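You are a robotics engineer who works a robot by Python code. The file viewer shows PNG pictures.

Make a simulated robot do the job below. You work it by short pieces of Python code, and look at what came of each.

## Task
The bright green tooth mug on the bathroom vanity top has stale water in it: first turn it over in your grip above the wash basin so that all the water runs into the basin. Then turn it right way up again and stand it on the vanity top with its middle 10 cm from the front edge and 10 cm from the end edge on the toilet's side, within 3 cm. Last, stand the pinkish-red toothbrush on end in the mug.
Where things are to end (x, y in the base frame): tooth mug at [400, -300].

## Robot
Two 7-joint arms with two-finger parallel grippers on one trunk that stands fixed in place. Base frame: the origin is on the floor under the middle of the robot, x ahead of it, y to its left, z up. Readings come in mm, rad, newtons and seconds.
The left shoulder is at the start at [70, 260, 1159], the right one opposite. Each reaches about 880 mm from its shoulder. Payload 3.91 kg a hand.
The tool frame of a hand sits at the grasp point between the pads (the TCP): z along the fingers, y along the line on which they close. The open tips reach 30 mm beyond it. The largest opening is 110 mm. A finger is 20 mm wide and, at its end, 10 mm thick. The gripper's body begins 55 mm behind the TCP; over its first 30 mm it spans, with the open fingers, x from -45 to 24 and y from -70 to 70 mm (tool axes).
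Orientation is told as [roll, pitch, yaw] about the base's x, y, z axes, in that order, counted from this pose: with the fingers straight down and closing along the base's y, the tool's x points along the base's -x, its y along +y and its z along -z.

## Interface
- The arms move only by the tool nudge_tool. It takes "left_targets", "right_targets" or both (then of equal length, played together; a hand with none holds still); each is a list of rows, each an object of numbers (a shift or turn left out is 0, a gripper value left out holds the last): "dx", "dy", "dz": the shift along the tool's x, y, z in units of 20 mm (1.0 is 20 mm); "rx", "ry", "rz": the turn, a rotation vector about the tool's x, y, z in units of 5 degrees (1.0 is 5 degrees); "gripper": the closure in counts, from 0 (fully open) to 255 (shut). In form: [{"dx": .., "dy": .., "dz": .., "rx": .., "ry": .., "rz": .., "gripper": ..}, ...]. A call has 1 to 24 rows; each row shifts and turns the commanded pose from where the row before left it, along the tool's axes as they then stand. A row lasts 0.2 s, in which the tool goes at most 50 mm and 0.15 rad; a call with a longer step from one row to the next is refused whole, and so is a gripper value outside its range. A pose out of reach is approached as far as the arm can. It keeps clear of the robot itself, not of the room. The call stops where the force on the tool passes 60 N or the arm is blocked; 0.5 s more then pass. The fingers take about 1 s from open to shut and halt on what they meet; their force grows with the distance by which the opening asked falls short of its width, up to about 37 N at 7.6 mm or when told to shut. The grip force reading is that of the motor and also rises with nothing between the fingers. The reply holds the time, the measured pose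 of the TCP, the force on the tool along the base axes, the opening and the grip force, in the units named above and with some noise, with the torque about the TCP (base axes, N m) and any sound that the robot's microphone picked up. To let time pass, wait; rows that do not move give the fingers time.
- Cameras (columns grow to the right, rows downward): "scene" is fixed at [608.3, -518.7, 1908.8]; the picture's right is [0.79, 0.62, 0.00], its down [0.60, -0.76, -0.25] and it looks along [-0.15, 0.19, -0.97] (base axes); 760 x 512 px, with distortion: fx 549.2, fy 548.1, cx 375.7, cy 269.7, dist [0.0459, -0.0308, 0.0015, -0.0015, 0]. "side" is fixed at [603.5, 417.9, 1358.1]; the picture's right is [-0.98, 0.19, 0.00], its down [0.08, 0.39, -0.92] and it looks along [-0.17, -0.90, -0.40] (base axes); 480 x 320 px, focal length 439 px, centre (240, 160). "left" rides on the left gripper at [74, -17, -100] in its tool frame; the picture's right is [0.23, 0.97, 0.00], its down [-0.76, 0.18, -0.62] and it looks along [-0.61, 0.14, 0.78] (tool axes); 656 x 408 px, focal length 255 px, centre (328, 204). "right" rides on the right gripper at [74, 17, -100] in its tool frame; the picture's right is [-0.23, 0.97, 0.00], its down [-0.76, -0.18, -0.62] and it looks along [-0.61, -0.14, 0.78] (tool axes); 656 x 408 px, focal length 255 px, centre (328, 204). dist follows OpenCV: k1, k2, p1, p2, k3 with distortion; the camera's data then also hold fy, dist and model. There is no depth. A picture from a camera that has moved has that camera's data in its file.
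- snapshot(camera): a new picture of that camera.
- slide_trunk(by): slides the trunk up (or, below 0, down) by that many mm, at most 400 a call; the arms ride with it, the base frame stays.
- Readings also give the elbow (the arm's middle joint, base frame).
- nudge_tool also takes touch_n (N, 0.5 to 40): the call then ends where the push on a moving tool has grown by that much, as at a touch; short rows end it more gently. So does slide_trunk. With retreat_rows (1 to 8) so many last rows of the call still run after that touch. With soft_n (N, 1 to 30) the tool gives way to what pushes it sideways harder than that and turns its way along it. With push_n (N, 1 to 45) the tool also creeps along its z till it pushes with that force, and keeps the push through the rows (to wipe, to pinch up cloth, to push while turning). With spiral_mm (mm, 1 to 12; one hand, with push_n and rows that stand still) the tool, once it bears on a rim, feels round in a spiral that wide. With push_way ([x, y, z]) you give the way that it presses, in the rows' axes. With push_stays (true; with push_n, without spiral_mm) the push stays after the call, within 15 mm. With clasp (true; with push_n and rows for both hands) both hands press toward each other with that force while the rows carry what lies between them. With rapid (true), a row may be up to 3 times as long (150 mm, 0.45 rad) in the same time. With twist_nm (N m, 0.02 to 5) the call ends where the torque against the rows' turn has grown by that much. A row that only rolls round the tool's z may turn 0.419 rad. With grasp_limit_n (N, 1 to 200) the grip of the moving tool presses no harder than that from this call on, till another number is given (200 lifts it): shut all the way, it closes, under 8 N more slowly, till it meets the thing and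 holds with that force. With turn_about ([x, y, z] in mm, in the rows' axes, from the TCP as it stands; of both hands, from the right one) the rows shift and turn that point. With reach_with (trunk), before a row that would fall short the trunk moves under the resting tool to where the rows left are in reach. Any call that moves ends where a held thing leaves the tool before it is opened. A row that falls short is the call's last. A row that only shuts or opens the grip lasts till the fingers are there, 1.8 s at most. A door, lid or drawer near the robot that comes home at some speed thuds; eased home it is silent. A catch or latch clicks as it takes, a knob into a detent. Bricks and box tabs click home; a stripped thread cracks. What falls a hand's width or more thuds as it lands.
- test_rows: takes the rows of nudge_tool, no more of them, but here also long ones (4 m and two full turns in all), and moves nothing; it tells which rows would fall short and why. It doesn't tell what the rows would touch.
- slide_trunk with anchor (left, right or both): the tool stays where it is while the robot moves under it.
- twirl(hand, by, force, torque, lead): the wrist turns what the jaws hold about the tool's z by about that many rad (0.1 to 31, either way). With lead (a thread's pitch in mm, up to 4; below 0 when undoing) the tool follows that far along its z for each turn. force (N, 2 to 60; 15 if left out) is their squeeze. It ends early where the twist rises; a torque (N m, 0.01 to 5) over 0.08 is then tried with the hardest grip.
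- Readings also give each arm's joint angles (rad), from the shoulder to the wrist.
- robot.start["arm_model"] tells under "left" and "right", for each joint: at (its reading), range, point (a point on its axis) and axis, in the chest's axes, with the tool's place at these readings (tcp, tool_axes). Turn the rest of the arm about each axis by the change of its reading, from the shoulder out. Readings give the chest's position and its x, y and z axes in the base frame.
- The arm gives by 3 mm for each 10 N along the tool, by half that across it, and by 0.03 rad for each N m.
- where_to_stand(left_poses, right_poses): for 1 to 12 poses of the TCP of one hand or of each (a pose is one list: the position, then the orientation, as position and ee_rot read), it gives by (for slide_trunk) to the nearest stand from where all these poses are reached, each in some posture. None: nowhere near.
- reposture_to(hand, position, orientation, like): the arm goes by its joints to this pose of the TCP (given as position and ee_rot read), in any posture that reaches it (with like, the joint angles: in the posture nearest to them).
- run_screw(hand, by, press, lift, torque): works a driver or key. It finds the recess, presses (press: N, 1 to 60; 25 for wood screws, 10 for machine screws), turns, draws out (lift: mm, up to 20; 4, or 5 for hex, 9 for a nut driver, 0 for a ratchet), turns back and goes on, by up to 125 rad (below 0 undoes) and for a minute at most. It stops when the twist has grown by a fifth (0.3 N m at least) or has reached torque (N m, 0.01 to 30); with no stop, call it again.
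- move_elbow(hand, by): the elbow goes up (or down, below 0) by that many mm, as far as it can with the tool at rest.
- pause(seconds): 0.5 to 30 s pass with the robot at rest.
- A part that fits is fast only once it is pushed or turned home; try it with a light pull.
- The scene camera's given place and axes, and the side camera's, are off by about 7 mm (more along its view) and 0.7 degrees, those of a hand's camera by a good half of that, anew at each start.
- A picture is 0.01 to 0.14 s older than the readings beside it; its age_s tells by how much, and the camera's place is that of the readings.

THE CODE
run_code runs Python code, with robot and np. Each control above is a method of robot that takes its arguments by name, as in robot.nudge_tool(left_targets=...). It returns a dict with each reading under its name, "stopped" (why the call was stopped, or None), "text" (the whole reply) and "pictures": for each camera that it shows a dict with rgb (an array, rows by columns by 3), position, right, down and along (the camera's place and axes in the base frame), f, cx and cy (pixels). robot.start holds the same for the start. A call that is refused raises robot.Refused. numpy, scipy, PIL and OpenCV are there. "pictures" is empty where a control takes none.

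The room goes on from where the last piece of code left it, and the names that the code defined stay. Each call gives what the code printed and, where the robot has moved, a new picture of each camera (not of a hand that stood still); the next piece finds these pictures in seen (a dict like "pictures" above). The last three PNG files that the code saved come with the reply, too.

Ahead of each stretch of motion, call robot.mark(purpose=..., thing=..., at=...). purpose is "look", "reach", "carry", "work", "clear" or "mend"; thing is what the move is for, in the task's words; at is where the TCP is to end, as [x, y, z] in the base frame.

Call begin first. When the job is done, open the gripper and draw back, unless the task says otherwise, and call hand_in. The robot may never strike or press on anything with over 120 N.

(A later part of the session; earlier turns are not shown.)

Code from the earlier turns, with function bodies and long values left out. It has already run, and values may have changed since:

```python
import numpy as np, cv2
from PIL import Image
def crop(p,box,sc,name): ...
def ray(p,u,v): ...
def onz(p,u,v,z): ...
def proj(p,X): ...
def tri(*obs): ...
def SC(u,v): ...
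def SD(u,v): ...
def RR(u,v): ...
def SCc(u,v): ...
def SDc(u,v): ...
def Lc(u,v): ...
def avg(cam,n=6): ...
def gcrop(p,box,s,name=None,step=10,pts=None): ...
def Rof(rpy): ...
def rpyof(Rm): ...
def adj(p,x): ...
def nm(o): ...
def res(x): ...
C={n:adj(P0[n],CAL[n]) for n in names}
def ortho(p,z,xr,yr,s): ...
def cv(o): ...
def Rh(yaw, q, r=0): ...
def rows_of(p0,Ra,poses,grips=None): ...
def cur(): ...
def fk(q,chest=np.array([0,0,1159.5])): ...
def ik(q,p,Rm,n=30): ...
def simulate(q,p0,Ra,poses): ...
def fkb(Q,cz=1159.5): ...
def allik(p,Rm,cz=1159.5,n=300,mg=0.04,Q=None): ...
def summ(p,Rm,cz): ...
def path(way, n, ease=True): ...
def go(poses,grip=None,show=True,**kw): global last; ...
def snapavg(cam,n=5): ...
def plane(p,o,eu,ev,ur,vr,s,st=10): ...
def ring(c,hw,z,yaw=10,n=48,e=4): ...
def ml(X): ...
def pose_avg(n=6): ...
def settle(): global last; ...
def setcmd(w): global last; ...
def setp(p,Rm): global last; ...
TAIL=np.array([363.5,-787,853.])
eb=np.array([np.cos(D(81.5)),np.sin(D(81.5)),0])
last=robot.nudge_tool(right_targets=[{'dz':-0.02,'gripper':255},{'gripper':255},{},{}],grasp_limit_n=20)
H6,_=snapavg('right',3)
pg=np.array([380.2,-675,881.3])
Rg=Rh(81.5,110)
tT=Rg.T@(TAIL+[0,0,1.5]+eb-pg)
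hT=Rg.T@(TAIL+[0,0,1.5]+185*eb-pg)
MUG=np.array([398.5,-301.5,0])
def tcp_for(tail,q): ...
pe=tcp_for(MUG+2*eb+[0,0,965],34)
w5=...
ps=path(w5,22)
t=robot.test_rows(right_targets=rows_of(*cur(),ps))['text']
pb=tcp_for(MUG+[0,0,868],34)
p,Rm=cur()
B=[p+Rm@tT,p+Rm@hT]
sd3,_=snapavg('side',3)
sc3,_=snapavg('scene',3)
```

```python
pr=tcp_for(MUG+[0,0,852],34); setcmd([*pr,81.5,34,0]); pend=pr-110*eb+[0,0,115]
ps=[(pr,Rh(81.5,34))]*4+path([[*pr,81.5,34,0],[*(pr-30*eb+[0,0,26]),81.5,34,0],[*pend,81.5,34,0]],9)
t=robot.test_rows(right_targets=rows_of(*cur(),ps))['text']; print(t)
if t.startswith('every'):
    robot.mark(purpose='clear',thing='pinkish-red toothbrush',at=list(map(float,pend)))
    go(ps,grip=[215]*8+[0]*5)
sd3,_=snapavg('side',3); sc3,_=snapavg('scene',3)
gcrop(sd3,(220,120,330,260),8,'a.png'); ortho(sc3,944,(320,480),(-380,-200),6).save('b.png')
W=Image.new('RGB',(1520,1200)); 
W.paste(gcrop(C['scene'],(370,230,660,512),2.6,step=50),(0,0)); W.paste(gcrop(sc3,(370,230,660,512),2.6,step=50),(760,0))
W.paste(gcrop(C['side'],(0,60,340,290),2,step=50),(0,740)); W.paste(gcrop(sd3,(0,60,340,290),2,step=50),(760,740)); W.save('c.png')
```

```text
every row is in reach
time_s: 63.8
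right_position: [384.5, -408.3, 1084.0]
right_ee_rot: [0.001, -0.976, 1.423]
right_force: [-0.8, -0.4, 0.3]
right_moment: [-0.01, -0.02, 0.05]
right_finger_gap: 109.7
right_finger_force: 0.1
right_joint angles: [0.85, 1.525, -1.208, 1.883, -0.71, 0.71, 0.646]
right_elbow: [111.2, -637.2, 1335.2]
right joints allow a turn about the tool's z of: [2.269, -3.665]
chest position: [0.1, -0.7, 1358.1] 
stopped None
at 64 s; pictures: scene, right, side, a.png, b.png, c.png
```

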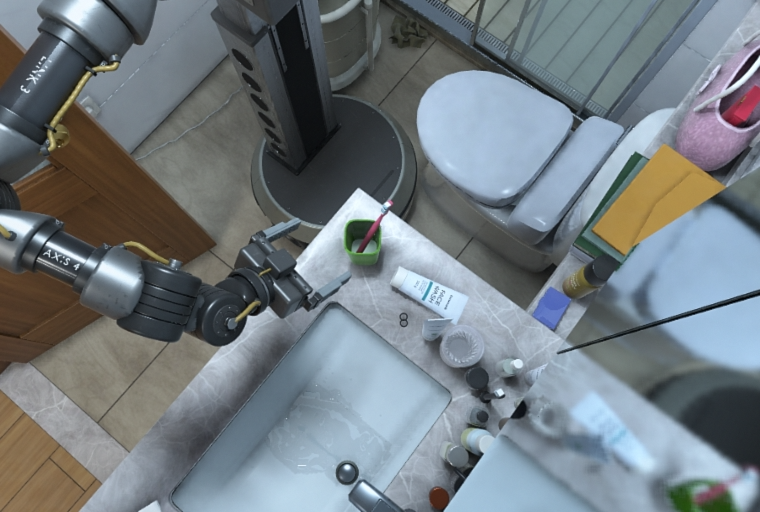

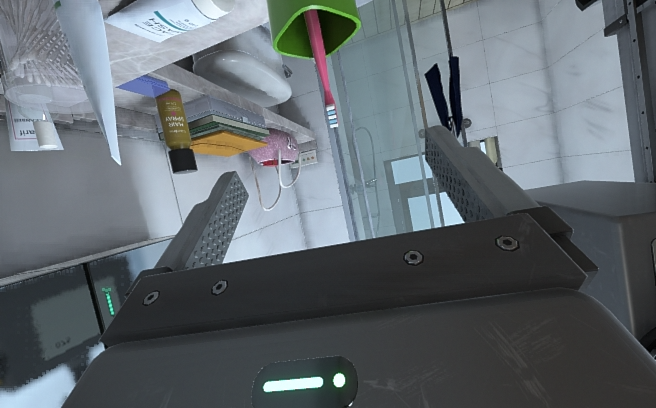

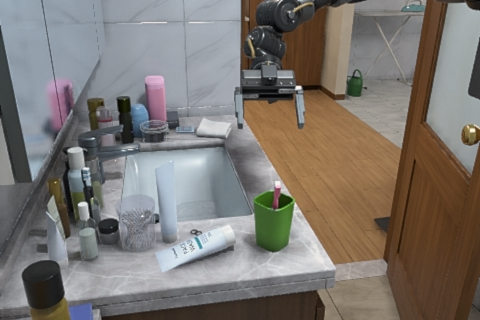

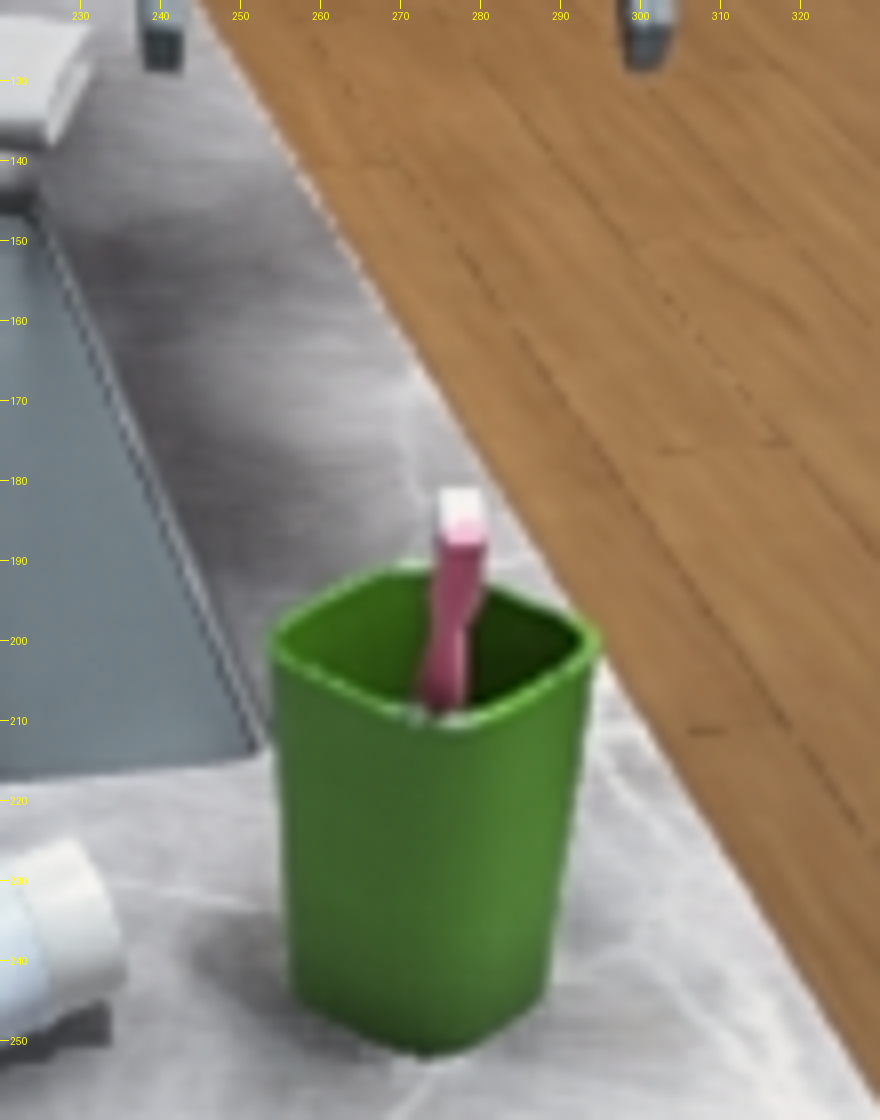

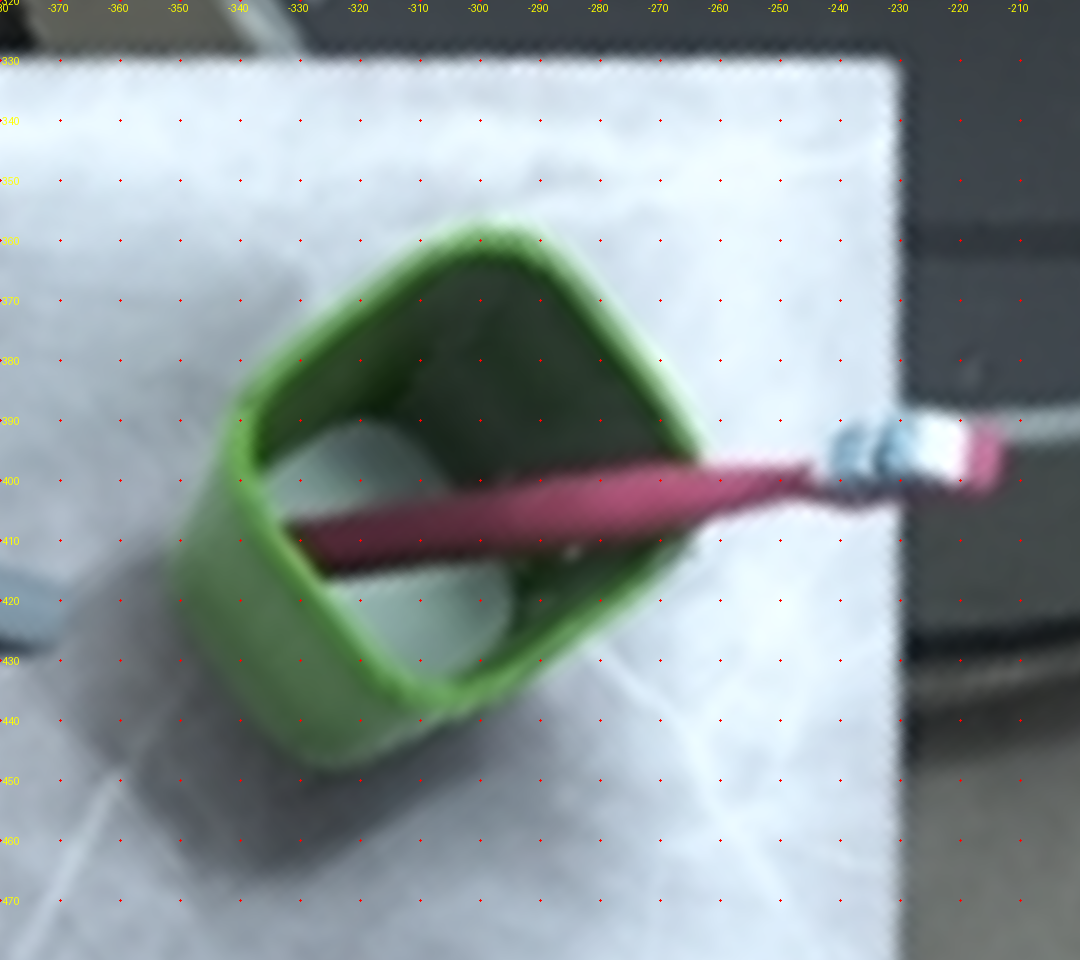

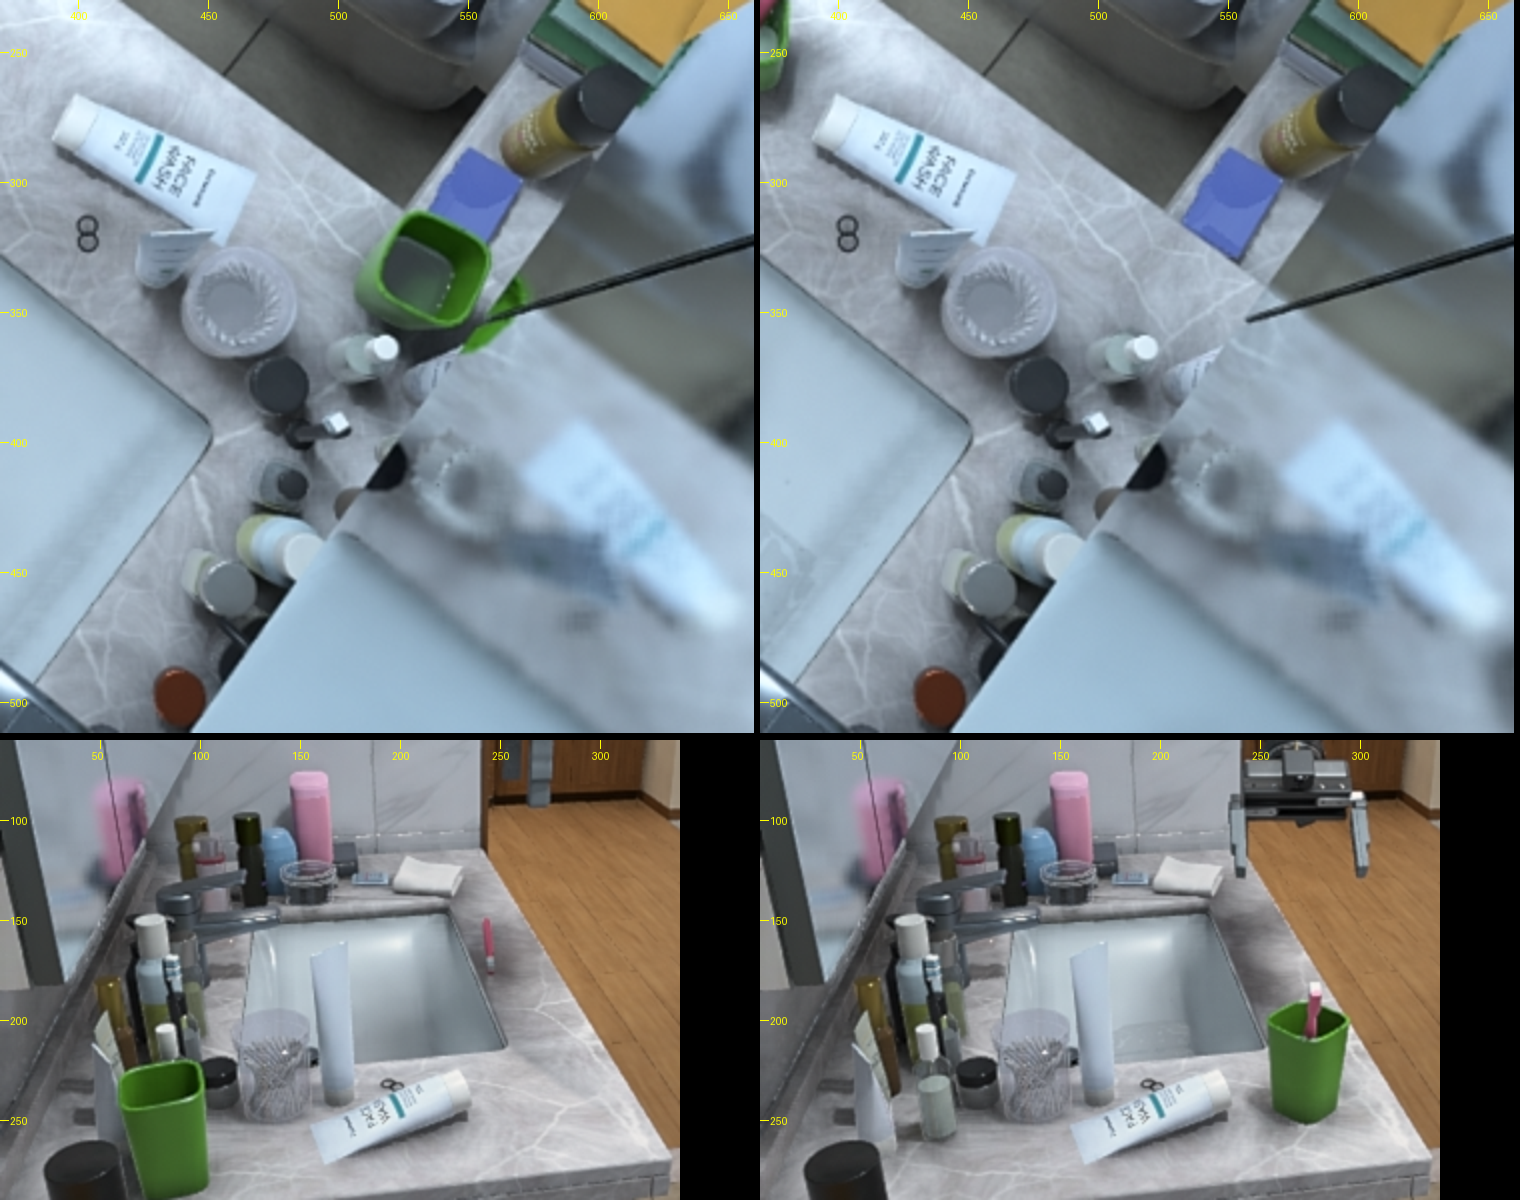

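```python
r=robot.pause(seconds=2)
sd4,_=snapavg('side',3); sc4,_=snapavg('scene',3); H8,_=snapavg('right',2)
uv=proj(sc3,[396,-216,944])[0]; X,e=tri((sc3,*uv),(sd3,278,186.5),(H8,334.5,127)); print(X,e)
print('lean',np.degrees(np.arccos((X[2]-852)/184)))
W=Image.new('RGB',(1440,800)); W.paste(gcrop(sc3,(325,180,415,280),8),(0,0)); W.paste(gcrop(sc4,(325,180,415,280),8),(720,0)); W.save('a.png')
ortho(sc4,849,(250,850),(-950,-150),1.7).save('b.png')
```

```text
[ 410.9 -235.9 1009.3] [0.6, 1.0, 0.9]
lean 31.25227136831294
at 66 s; pictures: scene, side, a.png, b.png
```

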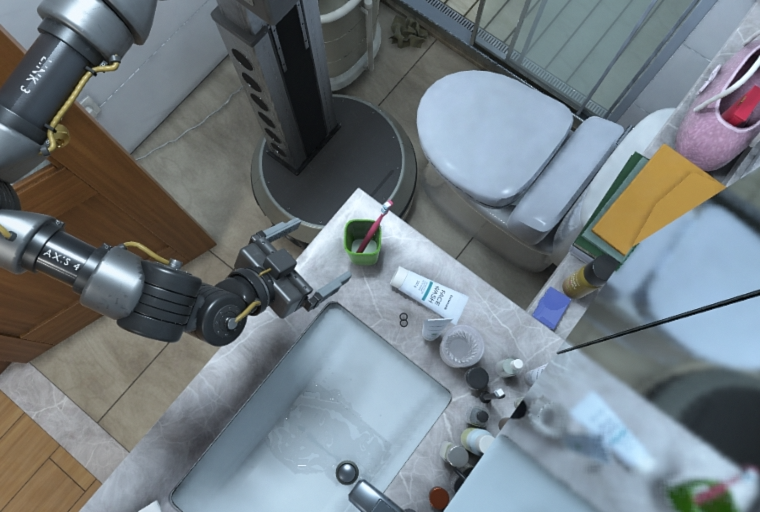

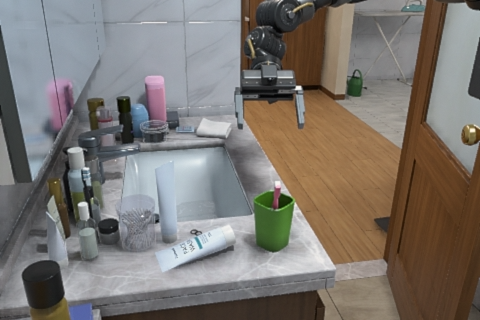

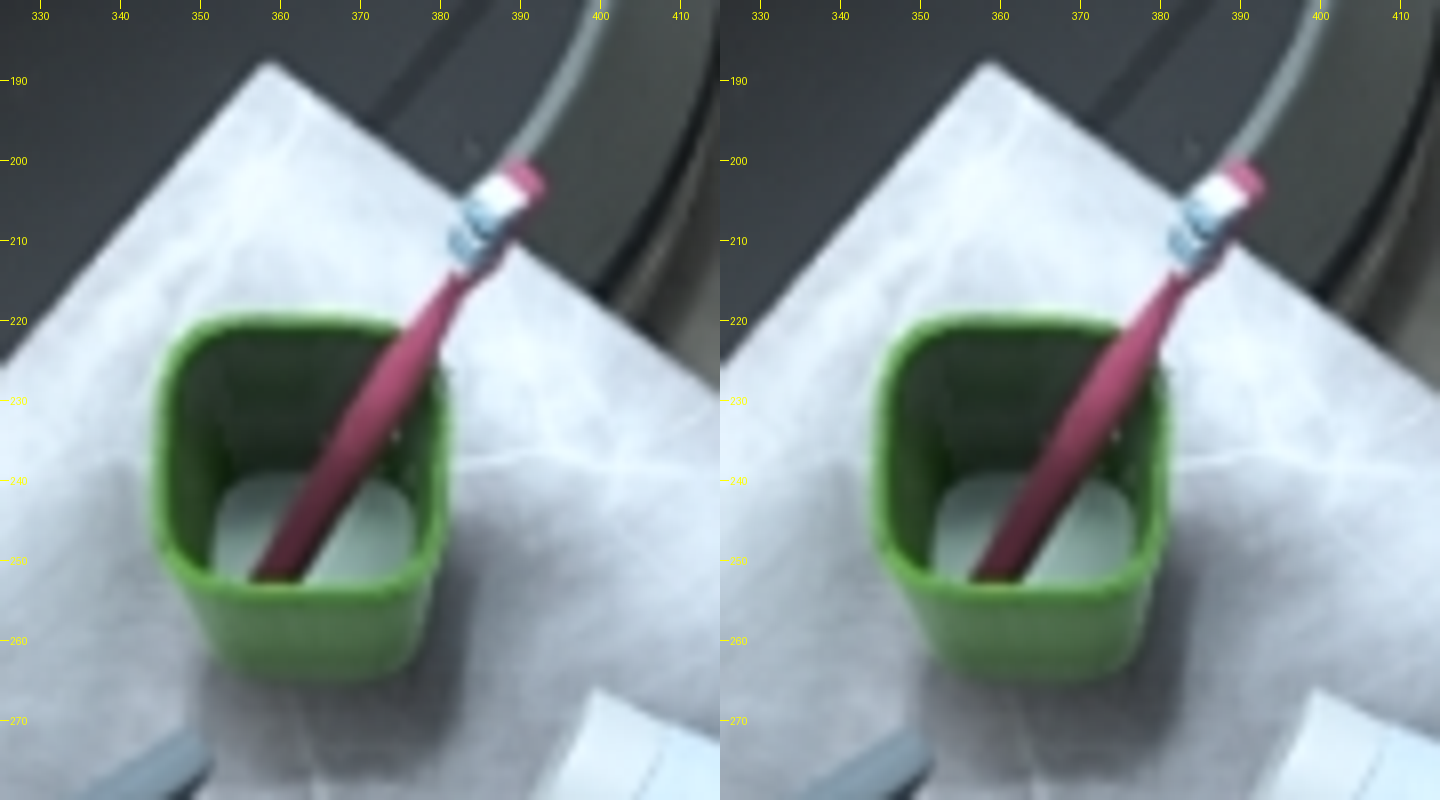

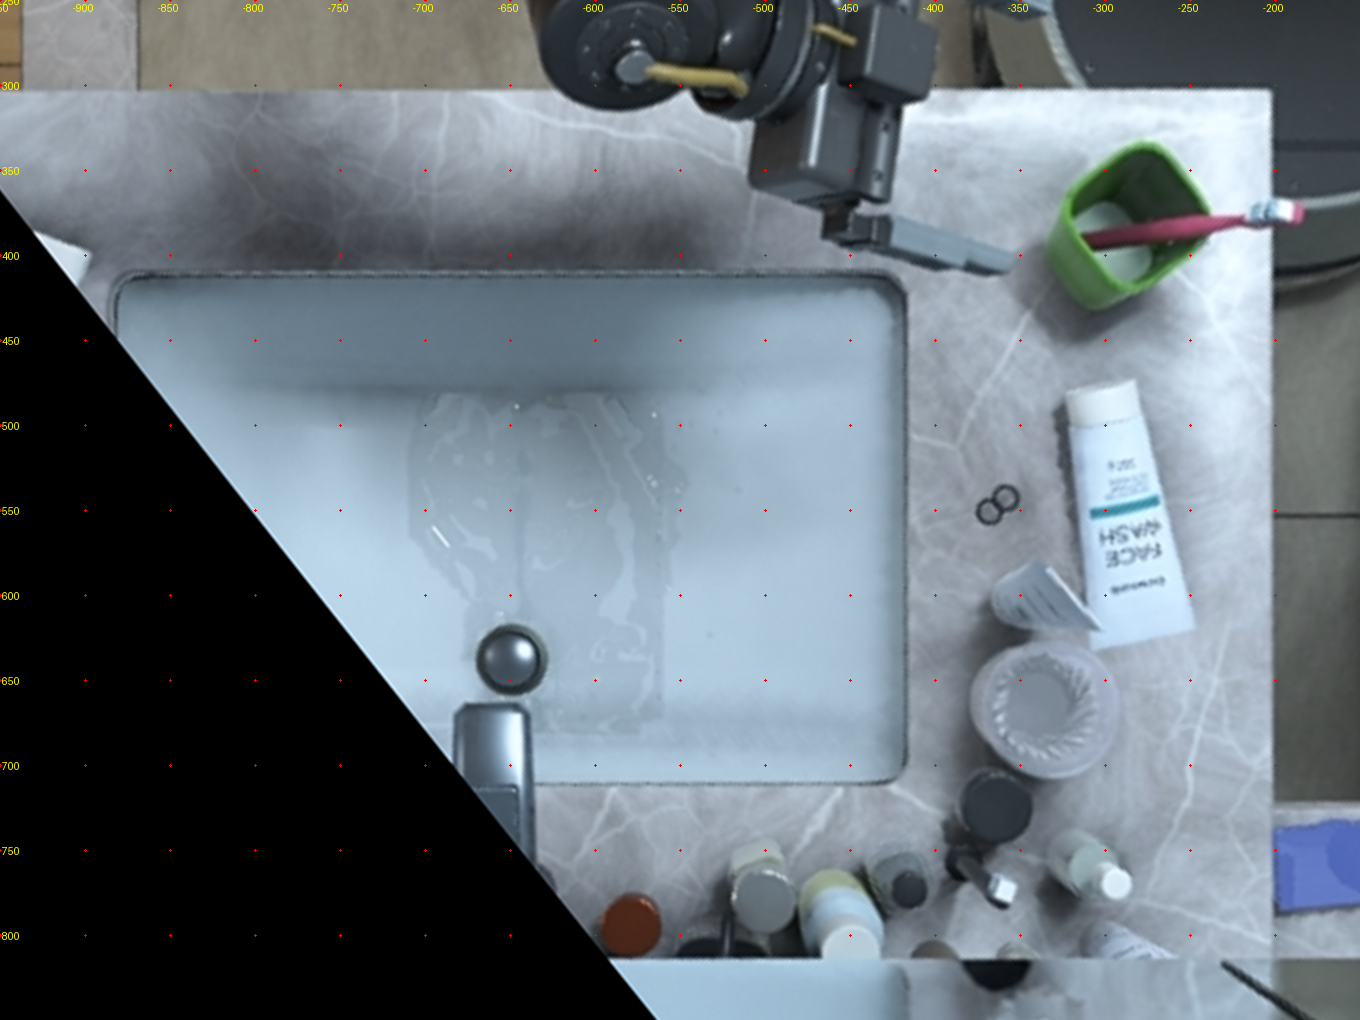

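Request:
hand_in()

```text
Handed in.
```

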